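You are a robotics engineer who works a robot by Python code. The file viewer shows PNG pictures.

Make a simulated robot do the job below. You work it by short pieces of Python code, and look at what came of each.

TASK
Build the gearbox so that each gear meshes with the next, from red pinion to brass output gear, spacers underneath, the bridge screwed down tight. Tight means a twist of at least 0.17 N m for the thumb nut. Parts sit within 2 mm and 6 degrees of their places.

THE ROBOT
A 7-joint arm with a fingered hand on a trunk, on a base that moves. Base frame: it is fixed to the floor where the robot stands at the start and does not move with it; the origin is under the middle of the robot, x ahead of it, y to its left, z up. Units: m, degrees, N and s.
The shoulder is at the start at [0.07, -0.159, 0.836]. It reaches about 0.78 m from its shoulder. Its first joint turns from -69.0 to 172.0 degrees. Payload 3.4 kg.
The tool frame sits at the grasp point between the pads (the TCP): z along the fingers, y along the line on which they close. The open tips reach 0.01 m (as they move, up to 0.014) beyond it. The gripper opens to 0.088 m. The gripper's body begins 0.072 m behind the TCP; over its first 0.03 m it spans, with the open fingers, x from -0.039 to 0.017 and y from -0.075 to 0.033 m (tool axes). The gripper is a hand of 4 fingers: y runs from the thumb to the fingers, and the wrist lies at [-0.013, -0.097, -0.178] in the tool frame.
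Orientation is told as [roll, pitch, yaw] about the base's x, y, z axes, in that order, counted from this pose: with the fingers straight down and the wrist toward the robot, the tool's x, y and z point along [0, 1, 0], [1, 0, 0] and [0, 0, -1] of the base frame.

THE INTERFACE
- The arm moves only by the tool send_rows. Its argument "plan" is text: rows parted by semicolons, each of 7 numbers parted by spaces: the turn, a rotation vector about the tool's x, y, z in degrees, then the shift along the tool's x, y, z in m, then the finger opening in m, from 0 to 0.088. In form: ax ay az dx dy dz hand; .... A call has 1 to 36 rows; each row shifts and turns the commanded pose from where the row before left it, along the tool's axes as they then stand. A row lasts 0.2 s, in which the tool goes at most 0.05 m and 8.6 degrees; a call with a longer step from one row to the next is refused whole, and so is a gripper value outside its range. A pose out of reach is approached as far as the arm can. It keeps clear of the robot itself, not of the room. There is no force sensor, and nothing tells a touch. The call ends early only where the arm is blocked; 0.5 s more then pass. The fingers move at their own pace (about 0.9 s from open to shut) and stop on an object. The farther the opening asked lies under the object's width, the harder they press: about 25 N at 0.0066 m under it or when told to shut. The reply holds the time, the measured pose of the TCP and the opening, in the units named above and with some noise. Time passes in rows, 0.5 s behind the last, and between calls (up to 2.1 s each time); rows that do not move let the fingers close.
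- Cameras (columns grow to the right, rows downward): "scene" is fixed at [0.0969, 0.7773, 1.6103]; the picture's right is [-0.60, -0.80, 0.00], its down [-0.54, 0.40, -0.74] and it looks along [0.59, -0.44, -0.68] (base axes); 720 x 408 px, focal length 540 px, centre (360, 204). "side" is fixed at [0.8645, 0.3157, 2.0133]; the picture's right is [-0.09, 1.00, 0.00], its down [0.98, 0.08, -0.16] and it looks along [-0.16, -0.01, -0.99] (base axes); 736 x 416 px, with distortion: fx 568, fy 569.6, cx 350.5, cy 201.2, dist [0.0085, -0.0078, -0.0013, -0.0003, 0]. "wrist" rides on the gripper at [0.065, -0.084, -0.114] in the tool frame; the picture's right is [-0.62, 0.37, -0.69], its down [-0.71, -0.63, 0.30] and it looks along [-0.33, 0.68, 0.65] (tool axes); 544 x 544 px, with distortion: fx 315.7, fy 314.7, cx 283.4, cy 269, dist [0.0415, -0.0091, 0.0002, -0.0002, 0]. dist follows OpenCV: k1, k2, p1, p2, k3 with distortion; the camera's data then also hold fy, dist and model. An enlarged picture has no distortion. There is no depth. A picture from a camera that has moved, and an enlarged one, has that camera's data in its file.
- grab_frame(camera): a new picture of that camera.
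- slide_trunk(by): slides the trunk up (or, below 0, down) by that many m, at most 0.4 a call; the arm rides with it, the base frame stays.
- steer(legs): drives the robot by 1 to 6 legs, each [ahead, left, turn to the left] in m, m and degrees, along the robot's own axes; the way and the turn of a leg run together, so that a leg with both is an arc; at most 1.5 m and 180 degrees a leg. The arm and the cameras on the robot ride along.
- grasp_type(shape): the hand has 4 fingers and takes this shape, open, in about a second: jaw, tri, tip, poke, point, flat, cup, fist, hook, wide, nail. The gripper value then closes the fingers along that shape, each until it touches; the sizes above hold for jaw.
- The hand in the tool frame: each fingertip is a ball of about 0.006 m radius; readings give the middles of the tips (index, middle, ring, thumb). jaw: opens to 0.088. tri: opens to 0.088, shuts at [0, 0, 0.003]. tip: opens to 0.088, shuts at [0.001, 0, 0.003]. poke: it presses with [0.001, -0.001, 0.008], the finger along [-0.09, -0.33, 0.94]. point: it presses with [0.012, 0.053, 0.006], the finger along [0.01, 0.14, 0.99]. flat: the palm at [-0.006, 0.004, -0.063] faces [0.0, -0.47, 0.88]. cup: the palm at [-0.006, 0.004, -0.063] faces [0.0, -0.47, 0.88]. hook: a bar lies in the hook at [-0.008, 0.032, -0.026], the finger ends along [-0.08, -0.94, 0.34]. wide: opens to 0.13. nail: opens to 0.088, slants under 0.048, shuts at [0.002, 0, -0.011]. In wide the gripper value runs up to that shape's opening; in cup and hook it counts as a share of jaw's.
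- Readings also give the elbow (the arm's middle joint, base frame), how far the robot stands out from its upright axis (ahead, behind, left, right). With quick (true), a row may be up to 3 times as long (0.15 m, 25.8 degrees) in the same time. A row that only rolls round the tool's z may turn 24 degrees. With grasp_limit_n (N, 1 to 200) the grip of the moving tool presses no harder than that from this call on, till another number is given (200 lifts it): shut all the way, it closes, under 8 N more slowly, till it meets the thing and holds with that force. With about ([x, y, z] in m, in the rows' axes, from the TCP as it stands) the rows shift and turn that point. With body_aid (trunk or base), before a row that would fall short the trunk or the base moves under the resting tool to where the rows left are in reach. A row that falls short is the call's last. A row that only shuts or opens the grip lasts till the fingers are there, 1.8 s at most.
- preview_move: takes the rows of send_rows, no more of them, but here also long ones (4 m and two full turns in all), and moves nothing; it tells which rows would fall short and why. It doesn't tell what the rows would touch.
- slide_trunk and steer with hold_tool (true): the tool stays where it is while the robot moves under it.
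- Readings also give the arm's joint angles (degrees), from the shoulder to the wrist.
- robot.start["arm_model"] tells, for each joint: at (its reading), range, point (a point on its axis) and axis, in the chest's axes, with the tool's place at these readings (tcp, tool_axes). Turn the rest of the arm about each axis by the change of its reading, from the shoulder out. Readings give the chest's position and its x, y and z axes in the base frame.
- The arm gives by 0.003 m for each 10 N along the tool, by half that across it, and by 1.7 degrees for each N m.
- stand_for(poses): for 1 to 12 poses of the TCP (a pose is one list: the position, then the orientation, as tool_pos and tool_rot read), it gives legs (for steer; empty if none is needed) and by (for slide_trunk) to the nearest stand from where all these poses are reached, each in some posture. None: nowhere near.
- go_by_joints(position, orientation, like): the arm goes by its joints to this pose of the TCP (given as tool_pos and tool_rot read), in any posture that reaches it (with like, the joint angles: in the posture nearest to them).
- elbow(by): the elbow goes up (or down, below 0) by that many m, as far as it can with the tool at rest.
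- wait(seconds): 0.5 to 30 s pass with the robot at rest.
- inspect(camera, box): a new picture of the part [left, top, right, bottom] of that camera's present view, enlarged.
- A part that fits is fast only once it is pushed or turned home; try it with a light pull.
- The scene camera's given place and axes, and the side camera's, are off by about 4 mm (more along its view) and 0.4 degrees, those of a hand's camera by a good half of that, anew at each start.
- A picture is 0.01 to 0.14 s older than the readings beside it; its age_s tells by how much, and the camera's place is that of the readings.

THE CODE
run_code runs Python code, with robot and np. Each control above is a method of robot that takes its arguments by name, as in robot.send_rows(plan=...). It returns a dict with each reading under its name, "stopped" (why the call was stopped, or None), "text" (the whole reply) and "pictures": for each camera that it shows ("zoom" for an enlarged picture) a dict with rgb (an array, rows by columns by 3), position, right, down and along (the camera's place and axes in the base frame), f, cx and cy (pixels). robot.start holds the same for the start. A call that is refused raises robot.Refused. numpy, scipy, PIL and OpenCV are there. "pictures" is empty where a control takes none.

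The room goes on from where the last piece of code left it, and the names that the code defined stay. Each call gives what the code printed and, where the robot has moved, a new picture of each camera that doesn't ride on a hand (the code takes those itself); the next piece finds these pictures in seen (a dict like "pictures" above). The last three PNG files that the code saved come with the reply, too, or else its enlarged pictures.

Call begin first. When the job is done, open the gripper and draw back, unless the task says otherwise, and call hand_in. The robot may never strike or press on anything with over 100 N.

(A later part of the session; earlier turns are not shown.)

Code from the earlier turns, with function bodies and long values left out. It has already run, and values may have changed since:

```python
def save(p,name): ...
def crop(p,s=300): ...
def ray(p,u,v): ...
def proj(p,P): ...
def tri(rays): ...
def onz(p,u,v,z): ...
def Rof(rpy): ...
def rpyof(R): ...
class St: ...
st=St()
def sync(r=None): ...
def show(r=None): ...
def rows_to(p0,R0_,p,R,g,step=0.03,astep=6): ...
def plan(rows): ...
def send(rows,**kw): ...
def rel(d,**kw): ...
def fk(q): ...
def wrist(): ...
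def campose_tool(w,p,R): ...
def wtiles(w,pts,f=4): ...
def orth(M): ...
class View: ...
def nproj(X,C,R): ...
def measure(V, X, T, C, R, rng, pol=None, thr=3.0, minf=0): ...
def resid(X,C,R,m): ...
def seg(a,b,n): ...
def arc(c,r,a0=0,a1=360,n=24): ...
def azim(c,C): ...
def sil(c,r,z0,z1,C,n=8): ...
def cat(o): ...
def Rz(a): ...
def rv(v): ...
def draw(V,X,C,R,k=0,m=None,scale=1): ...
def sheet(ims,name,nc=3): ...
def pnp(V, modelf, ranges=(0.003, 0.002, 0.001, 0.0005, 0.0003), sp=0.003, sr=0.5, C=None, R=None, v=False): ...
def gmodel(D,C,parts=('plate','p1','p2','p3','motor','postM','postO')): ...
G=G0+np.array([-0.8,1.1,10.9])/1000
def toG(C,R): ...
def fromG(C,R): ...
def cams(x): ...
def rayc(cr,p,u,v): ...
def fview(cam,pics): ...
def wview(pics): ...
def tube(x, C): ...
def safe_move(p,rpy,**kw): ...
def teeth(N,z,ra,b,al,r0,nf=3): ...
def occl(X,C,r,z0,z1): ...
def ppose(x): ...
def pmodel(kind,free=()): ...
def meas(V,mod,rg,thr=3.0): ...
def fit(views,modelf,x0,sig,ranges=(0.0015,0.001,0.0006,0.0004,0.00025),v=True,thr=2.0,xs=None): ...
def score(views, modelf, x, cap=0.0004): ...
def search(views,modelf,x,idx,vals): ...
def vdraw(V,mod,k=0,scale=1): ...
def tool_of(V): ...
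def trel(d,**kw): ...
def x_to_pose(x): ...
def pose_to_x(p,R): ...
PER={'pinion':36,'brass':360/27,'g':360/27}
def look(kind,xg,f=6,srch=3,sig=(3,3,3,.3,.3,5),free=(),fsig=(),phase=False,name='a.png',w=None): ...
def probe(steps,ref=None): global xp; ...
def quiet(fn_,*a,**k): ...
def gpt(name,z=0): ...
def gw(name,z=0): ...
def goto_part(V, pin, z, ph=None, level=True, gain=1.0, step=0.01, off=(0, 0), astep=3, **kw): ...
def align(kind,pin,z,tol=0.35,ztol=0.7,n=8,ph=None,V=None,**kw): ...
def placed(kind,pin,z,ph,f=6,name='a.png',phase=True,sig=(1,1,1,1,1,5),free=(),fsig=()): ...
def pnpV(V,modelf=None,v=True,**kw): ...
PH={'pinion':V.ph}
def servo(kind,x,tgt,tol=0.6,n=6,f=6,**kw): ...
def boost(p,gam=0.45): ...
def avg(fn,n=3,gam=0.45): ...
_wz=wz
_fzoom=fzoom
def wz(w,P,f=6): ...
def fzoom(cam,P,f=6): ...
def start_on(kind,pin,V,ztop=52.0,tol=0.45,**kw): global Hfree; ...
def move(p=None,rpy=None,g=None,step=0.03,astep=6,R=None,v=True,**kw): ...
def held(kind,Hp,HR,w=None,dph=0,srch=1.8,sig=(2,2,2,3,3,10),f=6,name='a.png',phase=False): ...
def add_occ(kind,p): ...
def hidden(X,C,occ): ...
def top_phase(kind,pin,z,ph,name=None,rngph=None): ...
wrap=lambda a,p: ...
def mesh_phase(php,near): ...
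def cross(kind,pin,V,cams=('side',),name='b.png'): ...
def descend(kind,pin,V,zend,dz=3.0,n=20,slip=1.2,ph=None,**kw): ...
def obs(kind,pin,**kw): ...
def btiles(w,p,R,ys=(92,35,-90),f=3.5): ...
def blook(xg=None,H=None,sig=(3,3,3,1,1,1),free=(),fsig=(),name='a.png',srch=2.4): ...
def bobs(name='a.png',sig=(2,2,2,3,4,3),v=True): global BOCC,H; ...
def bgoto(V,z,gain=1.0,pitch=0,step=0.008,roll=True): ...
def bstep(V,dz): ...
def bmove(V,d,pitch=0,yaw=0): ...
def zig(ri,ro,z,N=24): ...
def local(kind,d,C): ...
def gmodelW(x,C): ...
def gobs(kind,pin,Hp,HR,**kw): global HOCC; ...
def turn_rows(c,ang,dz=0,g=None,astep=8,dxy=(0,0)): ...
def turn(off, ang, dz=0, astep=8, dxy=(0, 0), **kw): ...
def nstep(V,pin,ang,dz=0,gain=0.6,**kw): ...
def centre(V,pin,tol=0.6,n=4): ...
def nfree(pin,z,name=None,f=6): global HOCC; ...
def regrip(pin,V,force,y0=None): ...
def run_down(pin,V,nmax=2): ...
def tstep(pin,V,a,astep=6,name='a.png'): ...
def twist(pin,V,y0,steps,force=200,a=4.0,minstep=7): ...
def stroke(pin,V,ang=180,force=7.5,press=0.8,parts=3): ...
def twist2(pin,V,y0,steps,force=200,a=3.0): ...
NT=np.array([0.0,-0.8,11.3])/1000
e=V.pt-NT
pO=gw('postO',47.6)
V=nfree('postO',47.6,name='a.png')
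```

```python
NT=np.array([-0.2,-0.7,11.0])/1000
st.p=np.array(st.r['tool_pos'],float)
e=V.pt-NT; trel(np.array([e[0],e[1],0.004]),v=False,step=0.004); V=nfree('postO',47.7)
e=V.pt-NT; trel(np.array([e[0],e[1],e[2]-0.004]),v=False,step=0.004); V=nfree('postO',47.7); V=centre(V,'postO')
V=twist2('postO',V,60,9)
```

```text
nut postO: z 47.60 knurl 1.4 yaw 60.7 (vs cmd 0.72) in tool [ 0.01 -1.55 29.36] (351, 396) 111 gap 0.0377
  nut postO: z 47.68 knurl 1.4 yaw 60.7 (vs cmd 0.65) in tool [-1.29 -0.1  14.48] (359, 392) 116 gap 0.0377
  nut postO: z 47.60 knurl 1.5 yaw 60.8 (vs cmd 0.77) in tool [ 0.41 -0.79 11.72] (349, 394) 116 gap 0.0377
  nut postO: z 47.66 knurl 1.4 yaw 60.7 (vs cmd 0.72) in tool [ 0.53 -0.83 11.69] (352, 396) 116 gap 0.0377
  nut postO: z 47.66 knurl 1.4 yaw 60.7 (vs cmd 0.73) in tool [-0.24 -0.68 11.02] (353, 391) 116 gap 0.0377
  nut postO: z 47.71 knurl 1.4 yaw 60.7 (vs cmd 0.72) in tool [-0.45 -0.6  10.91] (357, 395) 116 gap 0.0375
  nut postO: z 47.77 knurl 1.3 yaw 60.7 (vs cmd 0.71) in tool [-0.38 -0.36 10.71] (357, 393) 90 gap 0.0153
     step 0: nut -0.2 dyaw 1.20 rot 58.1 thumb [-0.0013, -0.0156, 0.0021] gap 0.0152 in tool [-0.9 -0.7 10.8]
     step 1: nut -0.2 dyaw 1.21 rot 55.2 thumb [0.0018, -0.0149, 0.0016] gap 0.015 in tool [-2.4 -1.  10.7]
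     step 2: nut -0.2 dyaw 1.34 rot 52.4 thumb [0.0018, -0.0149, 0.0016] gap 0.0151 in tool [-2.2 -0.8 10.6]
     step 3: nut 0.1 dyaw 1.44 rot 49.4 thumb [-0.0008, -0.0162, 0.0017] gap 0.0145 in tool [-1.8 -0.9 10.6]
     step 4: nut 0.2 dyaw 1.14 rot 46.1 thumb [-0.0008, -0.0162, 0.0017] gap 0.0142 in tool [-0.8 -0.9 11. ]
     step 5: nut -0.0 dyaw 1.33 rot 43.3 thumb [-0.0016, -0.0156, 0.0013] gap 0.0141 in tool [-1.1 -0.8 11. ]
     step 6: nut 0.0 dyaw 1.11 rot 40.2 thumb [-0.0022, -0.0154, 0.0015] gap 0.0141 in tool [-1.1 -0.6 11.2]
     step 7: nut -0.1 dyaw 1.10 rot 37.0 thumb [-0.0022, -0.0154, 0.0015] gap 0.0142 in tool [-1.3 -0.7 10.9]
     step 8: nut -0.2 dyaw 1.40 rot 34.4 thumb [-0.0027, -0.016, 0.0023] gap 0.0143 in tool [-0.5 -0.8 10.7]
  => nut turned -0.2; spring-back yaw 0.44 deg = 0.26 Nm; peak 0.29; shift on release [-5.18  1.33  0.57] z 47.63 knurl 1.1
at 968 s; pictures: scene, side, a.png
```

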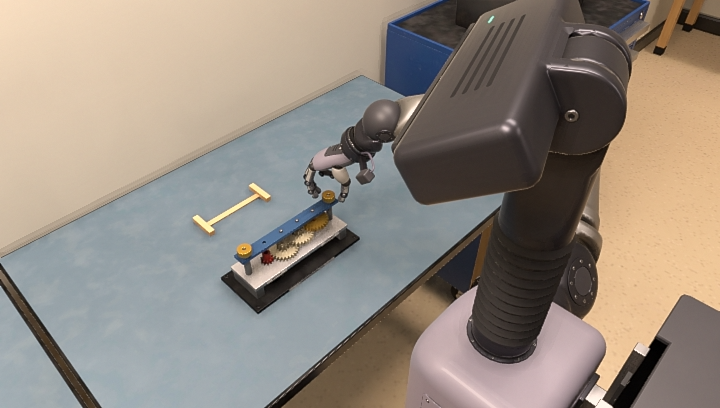

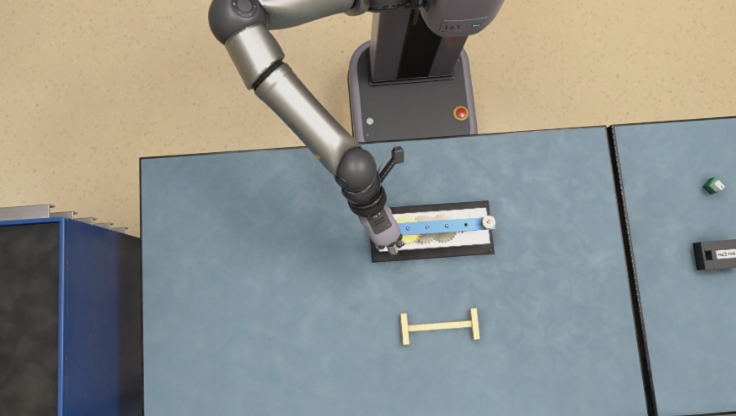

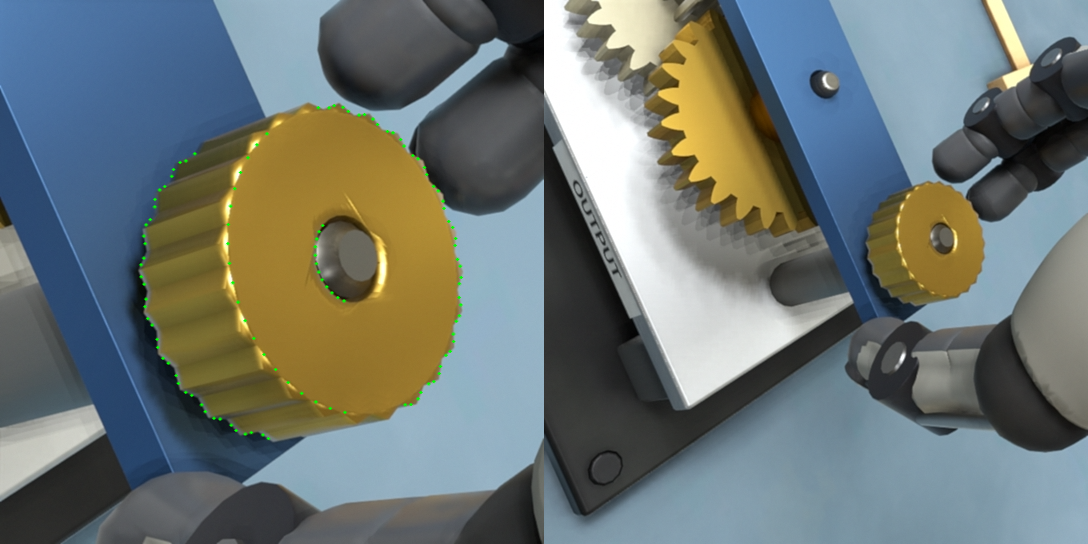

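```python
NT=np.array([0.5,-0.7,10.8])/1000
st.p=np.array(st.r['tool_pos'],float)
V=centre(V,'postO')
V=twist2('postO',V,75,10)
```

```text
nut postO: z 47.62 knurl 1.1 yaw 34.0 (vs cmd 0.98) in tool [ 0.46 -0.88 11.19] (312, 347) 114 gap 0.0367
  nut postO: z 47.61 knurl 1.3 yaw 76.0 (vs cmd 0.99) in tool [-0.21 -1.36 11.45] (347, 392) 115 gap 0.0367
  nut postO: z 47.60 knurl 1.4 yaw 75.9 (vs cmd 0.95) in tool [ 0.44 -0.77 10.94] (353, 404) 116 gap 0.0367
  nut postO: z 47.58 knurl 1.2 yaw 75.9 (vs cmd 0.88) in tool [ 1.17 -0.78 10.54] (354, 393) 93 gap 0.0159
     step 0: nut 0.0 dyaw 0.90 rot 73.0 thumb [-0.0006, -0.0159, 0.0026] gap 0.0166 in tool [ 0.3 -0.6 10.7]
     step 1: nut 0.0 dyaw 1.12 rot 70.1 thumb [-0.0014, -0.0152, 0.0018] gap 0.0158 in tool [-0.  -0.6 10.8]
     step 2: nut 0.0 dyaw 0.85 rot 67.0 thumb [-0.0003, -0.0157, 0.0018] gap 0.0144 in tool [ 1.  -0.7 10.9]
     step 3: nut -0.4 dyaw 1.28 rot 64.3 thumb [-0.0004, -0.0157, 0.0018] gap 0.0138 in tool [ 2.2 -1.2 11. ]
     step 4: nut 0.1 dyaw 1.18 rot 61.2 thumb [-0.0007, -0.0157, 0.0022] gap 0.0138 in tool [ 1.6 -1.  11. ]
     step 5: nut -0.2 dyaw 1.28 rot 58.3 thumb [0.0004, -0.0165, 0.0022] gap 0.0139 in tool [ 2.  -1.3 10.8]
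     step 6: nut -3.6 dyaw 1.59 rot 55.6 thumb [0.0003, -0.0142, 0.0015] gap 0.0139 in tool [ 0.5 -0.4 10.9]
     step 7: nut -2.6 dyaw 1.50 rot 52.5 thumb [0.0006, -0.0163, 0.0017] gap 0.0138 in tool [ 1.5 -0.7 10.9]
     step 8: nut -1.2 dyaw 1.68 rot 49.7 thumb [0.0006, -0.0163, 0.0017] gap 0.0135 in tool [ 1.3 -0.8 10.9]
     step 9: nut -0.5 dyaw 1.47 rot 46.3 thumb [0.0115, 0.0117, -0.0071] gap 0.0084 in tool [-3.9 -6.9 11.4]
thumb slipping
Traceback (most recent call last):
  File "code120", line 5, in <module>
    V=twist2('postO',V,75,10)
  File "code116", line 10, in twist2
    if th[1]>-0.008: raise RuntimeError('popped')
                     ^^^^^^^^^^^^^^^^^^^^^^^^^^^^
RuntimeError: popped
at 983 s; pictures: scene, side, a.png
```

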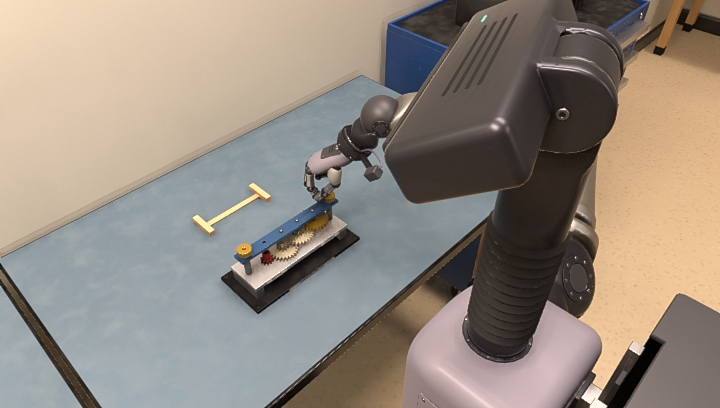

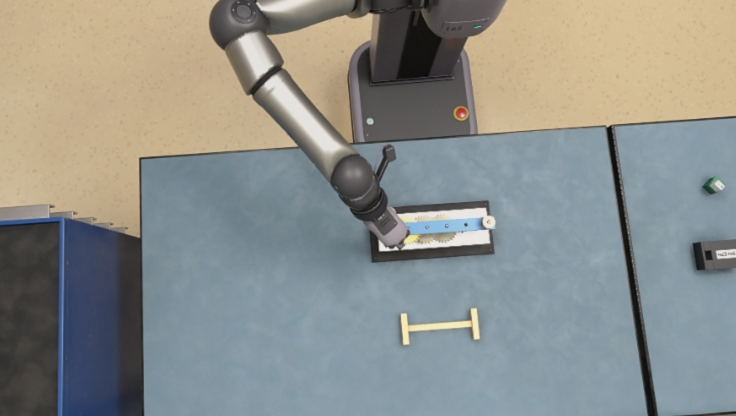

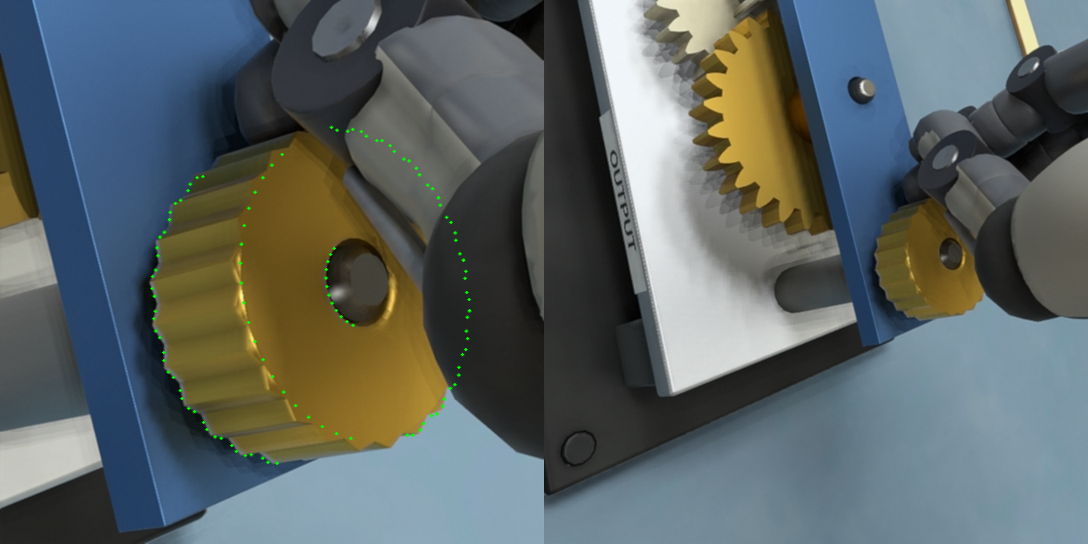

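```python
st.p=np.array(st.r['tool_pos'],float)
rel([0,0,0.024],step=0.006,v=False)
move(g=0.04,v=False); st.r=robot.wait(seconds=0.6)
V=nfree('postO',47.6,name='a.png')
st.p=np.array(st.r['tool_pos'],float)
rel([0,0,0.05],step=0.01)
print(PH)
```

```text
nut postO: z 47.59 knurl 8.9 yaw 45.9 (vs cmd 0.90) in tool [-1.99 -0.04 35.51] (341, 383) 113 gap 0.0383
t 987.6 pos [0.7342, 0.376, 1.0229] rot [0.0, -0.4, 45.9] gap 0.0382 | cmd [0.7334 0.3763 1.0224] [ 0.  0. 45.] | q [145.3, 62.7, 44.5, 108.4, -66.9, -51.6, -0.2] elb [0.4513, 0.1076, 1.1944] stop None
{'pinion': np.float64(4.661222134386369), 'A': np.float64(-5.091670618469417), 'B': np.float64(-0.00840030843041184), 'C': np.float64(-17.865628477672328)}
at 988 s; pictures: scene, side, a.png
```

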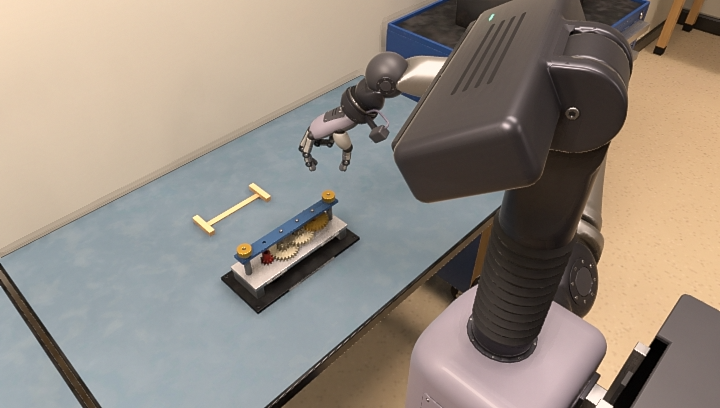

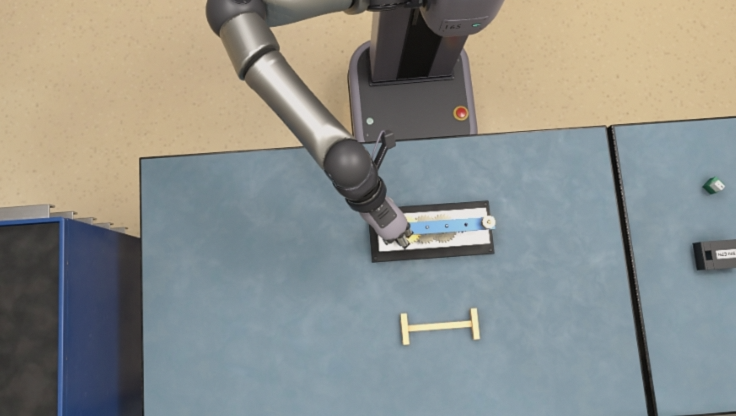

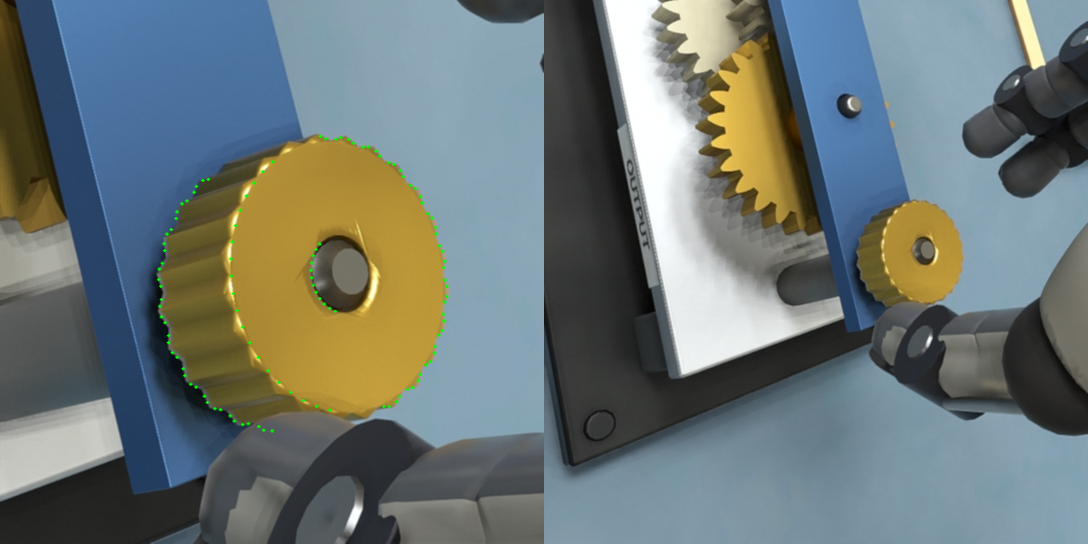

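```python
c=(gw('p1',20)+gw('p2',20))/2
safe_move([c[0]-0.05,c[1]+0.02,0.995],[0,0,52],step=0.02)
w=wrist()
ims=[_wz(w,(gw('motor',8)*0.65+gw('p1',8)*0.35),4),_wz(w,(gw('p1',16)*0.65+gw('p2',16)*0.35),4),_wz(w,(gw('p2',26)*0.65+gw('p3',26)*0.35),4),_wz(w,gw('p2',22)*0.5+gw('p1',22)*0.5,1.2)]
sheet([i['rgb'] for i in ims[:2]],'m1.png'); sheet([i['rgb'] for i in ims[2:]],'m2.png')
```

```text
t 989.6 pos [0.6695, 0.4902, 0.9946] rot [-0.3, 0.0, 53.0] gap 0.0382 | cmd [0.6709 0.4904 0.995 ] [ 0.  0. 52.] | q [144.2, 48.4, 45.6, 121.3, -72.8, -39.2, 19.1] elb [0.4786, 0.155, 1.2379] stop None
at 990 s; pictures: scene, side, m1.png, m2.png
```

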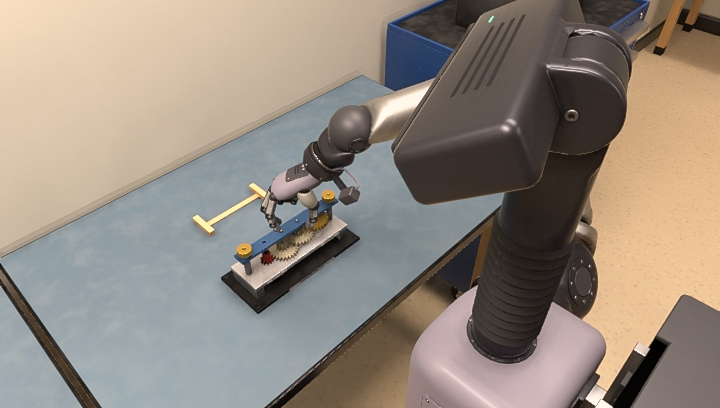

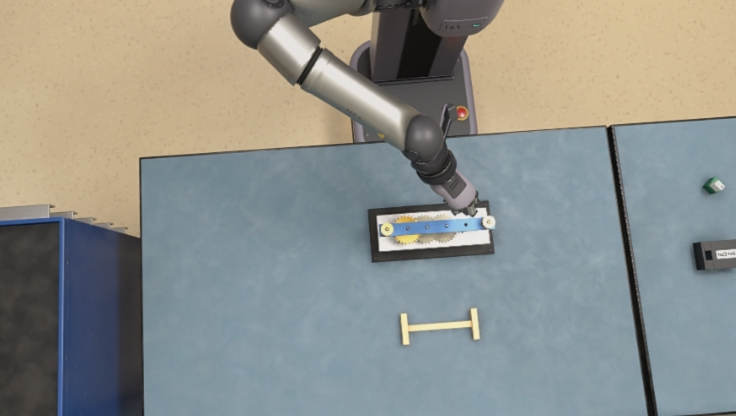

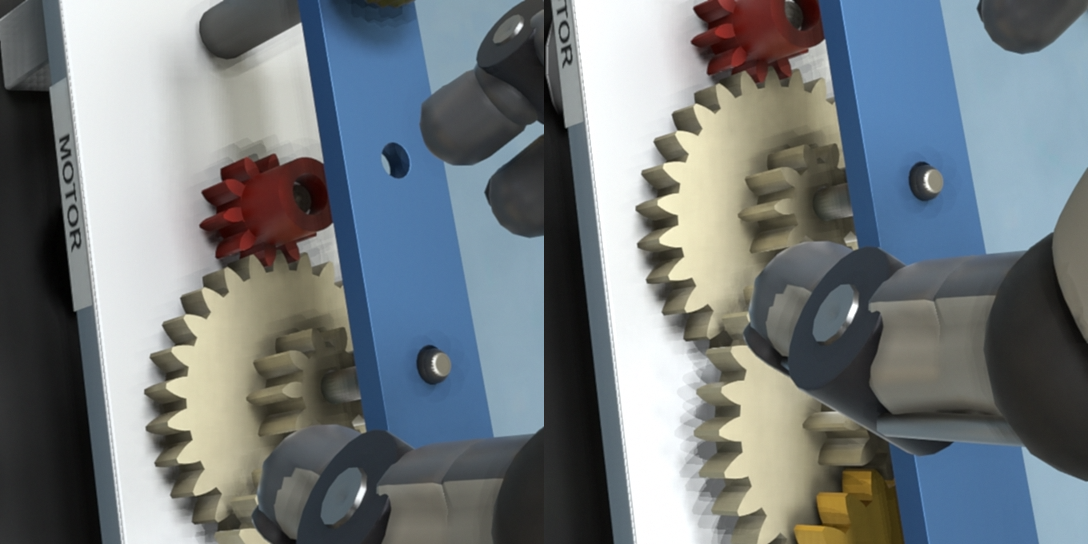

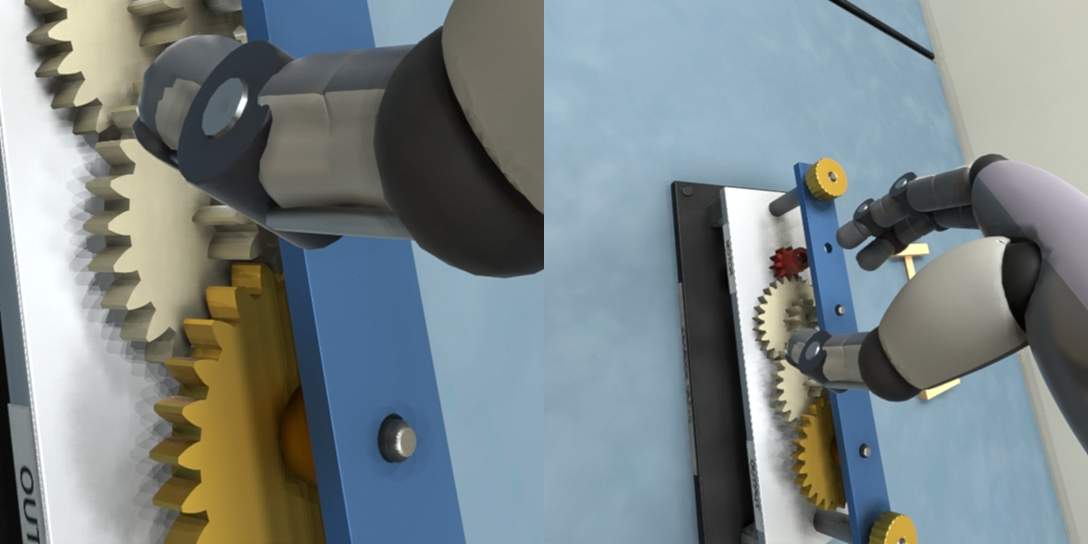

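```python
safe_move([c[0]-0.03,c[1]-0.005,1.06],[0,0,52],step=0.02,v=False)
w=wrist()
a=_wz(w,(gw('p1',16)*0.65+gw('p2',16)*0.35),5); b=_wz(w,gw('p2',22)*0.5+gw('p1',22)*0.5,1.9)
sheet([a['rgb'],b['rgb']],'m1.png')
safe_move([0.66,0.22,1.10],[0,0,30],step=0.03,g=0.06)
s1=_fzoom('scene',G+[0,0,0.03],4); s2=_fzoom('side',G+[0,0,0.03],4.5)
from PIL import Image
Image.fromarray(s1['rgb']).save('f1.png'); Image.fromarray(s2['rgb']).save('f2.png')
```

```text
t 994.2 pos [0.6624, 0.2206, 1.098] rot [0.1, -0.3, 30.8] gap 0.0584 | cmd [0.66 0.22 1.1 ] [ 0.  0. 30.] | q [158.3, 91.7, 60.5, 110.9, -77.9, -89.4, 2.8] elb [0.378, 0.0508, 1.0944] stop None
at 994 s; pictures: scene, side, m1.png, f1.png, f2.png
```

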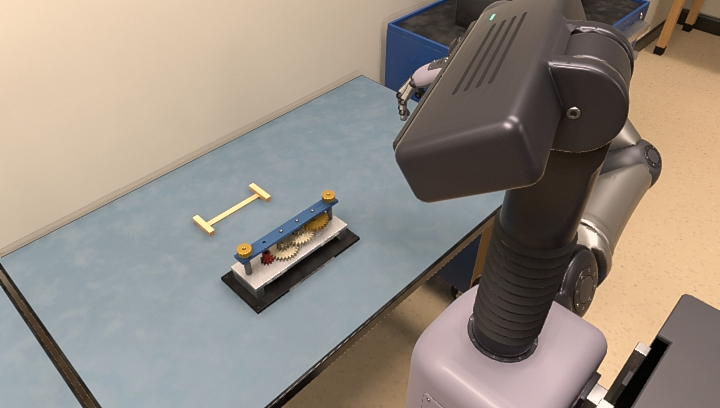

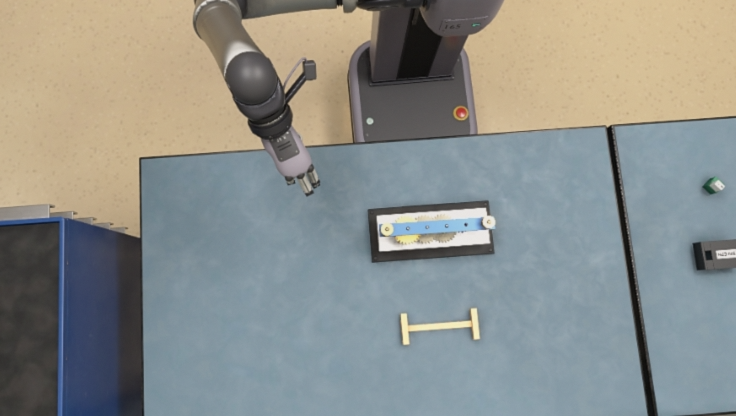

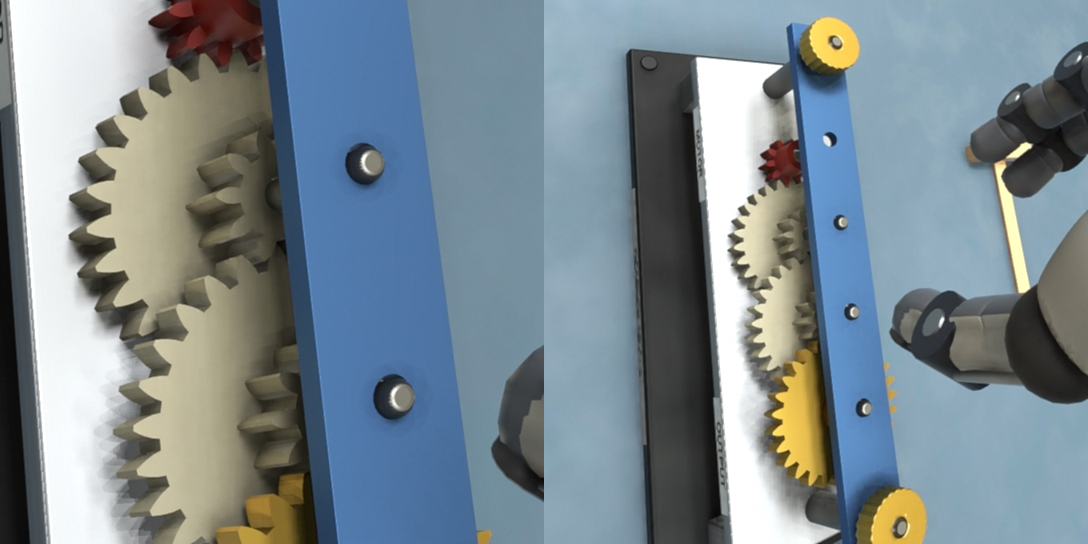

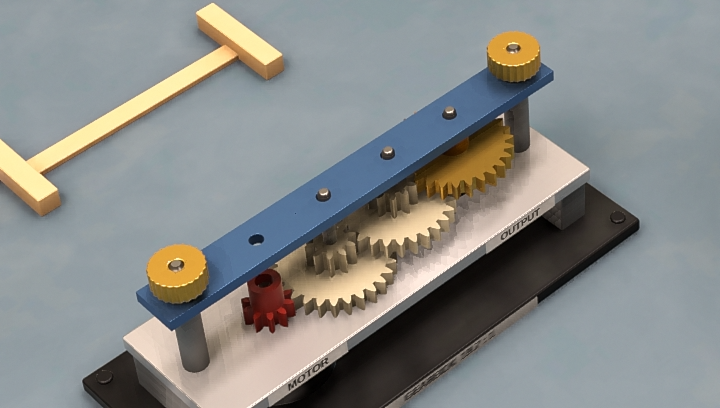

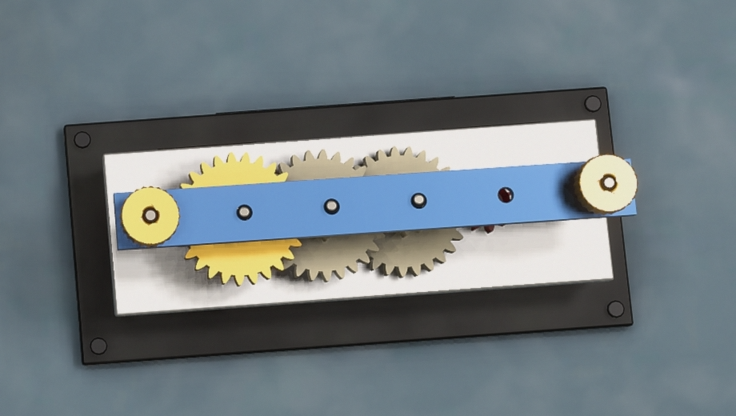

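```python
print(PER)
ks=list(PER.keys())
def tryp(kind,pin,z,ph):
    try: top_phase(kind,pin,z,ph)
    except Exception as e: print(kind,'fit failed',repr(e))
import itertools
kinds={k:k for k in ks}
print(ks)
p0=robot.start['pictures']
now={c:robot.grab_frame(camera=c)['pictures'][c]['rgb'] for c in ('scene','side')}
Image.fromarray(np.vstack([p0['side']['rgb'],now['side']])).save('cmp_side.png')
Image.fromarray(np.vstack([p0['scene']['rgb'],now['scene']])).save('cmp_scene.png')
```

```text
{'pinion': 36, 'brass': 13.333333333333334, 'g': 13.333333333333334, 'n': 15}
['pinion', 'brass', 'g', 'n']
at 994 s; pictures: cmp_side.png, cmp_scene.png
```

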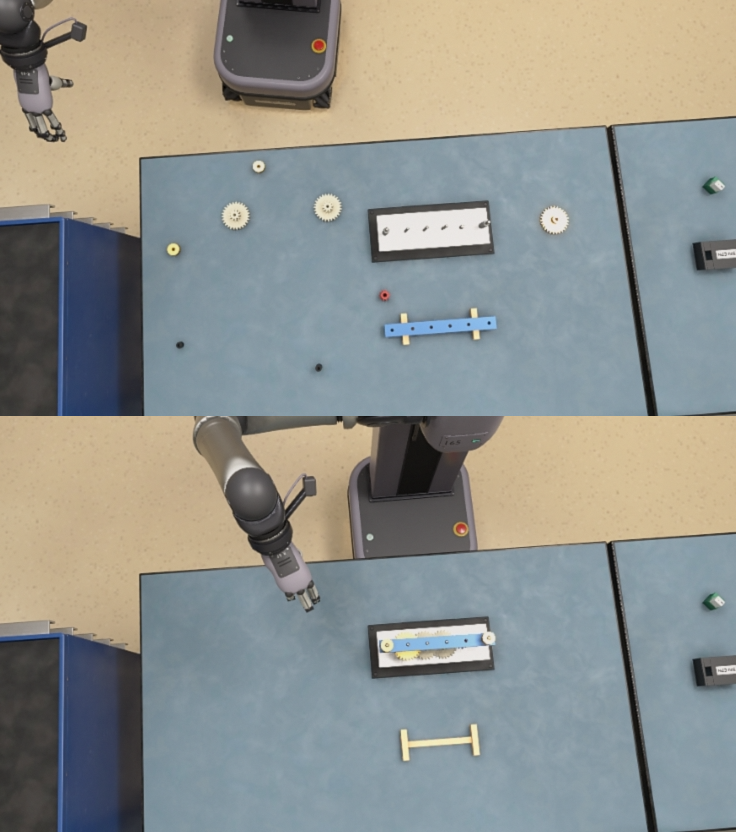

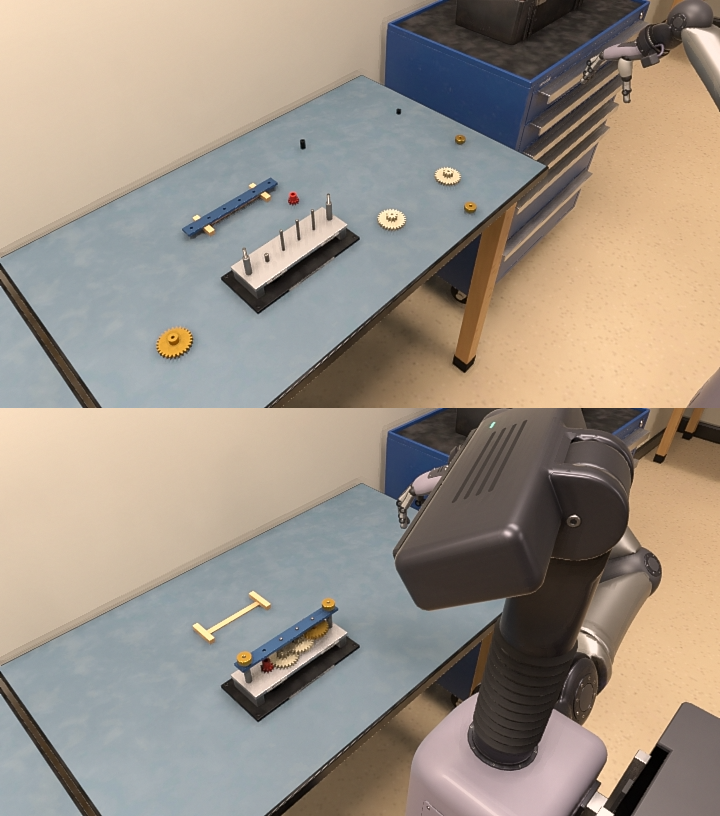

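```python
tryp('pinion','motor',0,PH['pinion'])
tryp('g','p1',0,PH['A'])
tryp('g','p2',10.4,PH['B'])
tryp('brass','p3',20.8,PH['C'])
tryp('n','postM',47.6,10.5)
tryp('n','postO',47.6,8.9)
print(robot.wait(seconds=1)['text'])
```

```text
top pinion on motor: e [ 0.16 -0.04  0.24] tilt [-0.05  0.22] ph 4.66
  top g on p1: e [0.04 0.06 0.24] tilt [0.11 0.08] ph -5.02
  top g on p2: e [ 0.22  0.09 10.71] tilt [0.11 0.16] ph 0.01
  top brass on p3: e [ 0.26  0.08 21.09] tilt [0.09 0.26] ph -17.85
  top n on postM: e [ 0.25 -0.21 47.52] tilt [ 0.29 -0.14] ph 10.43
  top n on postO: e [ 0.02 -0.02 47.37] tilt [0.32 0.18] ph 8.96
time: 995.2
tool_pos: [0.6622, 0.2209, 1.0984]
tool_rot: [0.1, -0.3, 30.8]
finger_gap: 0.0584
shape: tri
fingertips: [[0.007, 0.0348, 0.0038], [-0.0064, 0.0354, 0.0028], [-0.0209, -0.0058, -0.0459], [-0.0001, -0.0362, 0.0027]]
joint angles: [158.4, 91.7, 60.6, 111.0, -77.8, -89.4, 2.9]
elbow: [0.3814, 0.0521, 1.099]
trunk travel left (down, up): [-0.708, 0.132]
robot x, y, heading: [0.213, 0.4702, 9.9]
stands out: [0.458, 0.259, 0.247, 0.5]
chest position: [0.2153, 0.4671, 1.085]
chest axes: [[0.9849, 0.1731, 0.0], [-0.1731, 0.9849, 0.0018], [0.0003, -0.0017, 1.0]]
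at 995 s; pictures: scene, side, 2930_zoom.png, 2931_zoom.png, 2932_zoom.png
```

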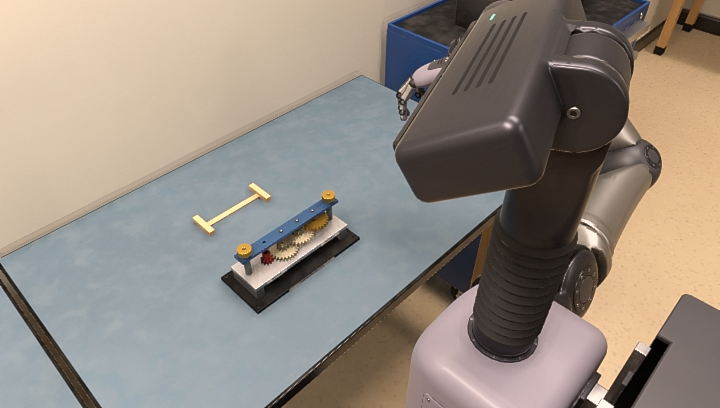

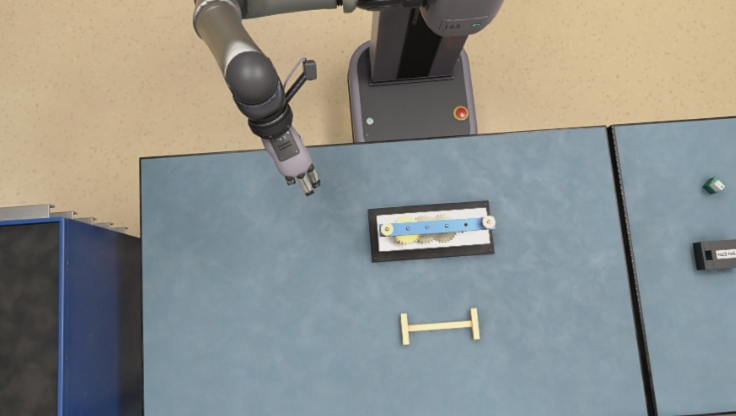

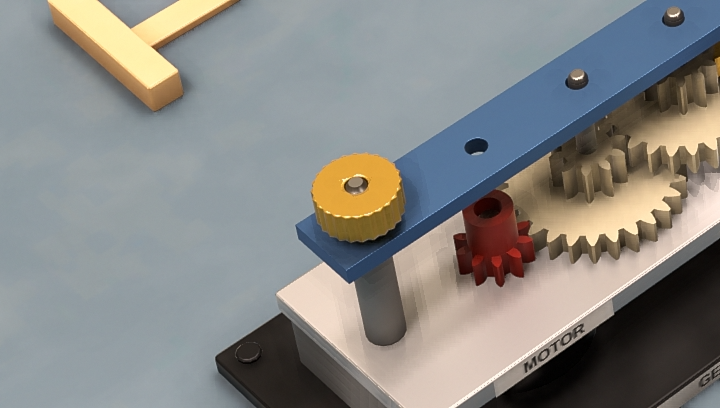

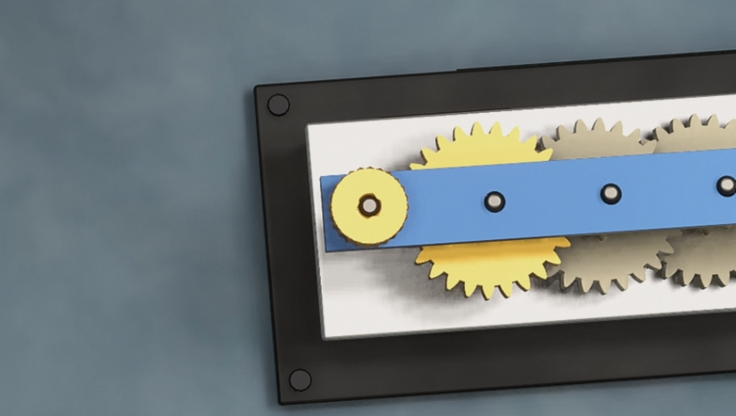

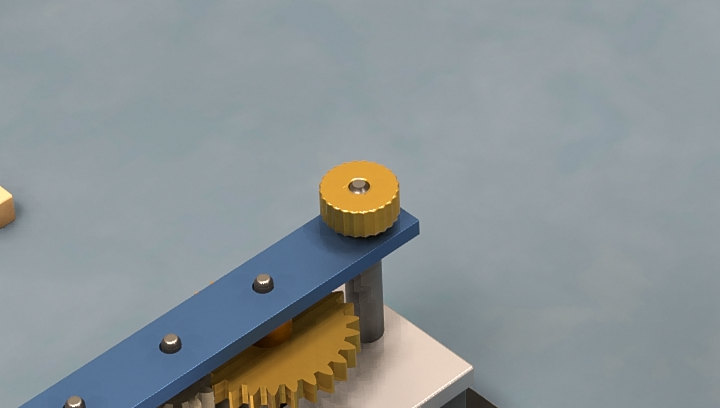

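Request:
hand_in()

```text
Handed in.
```

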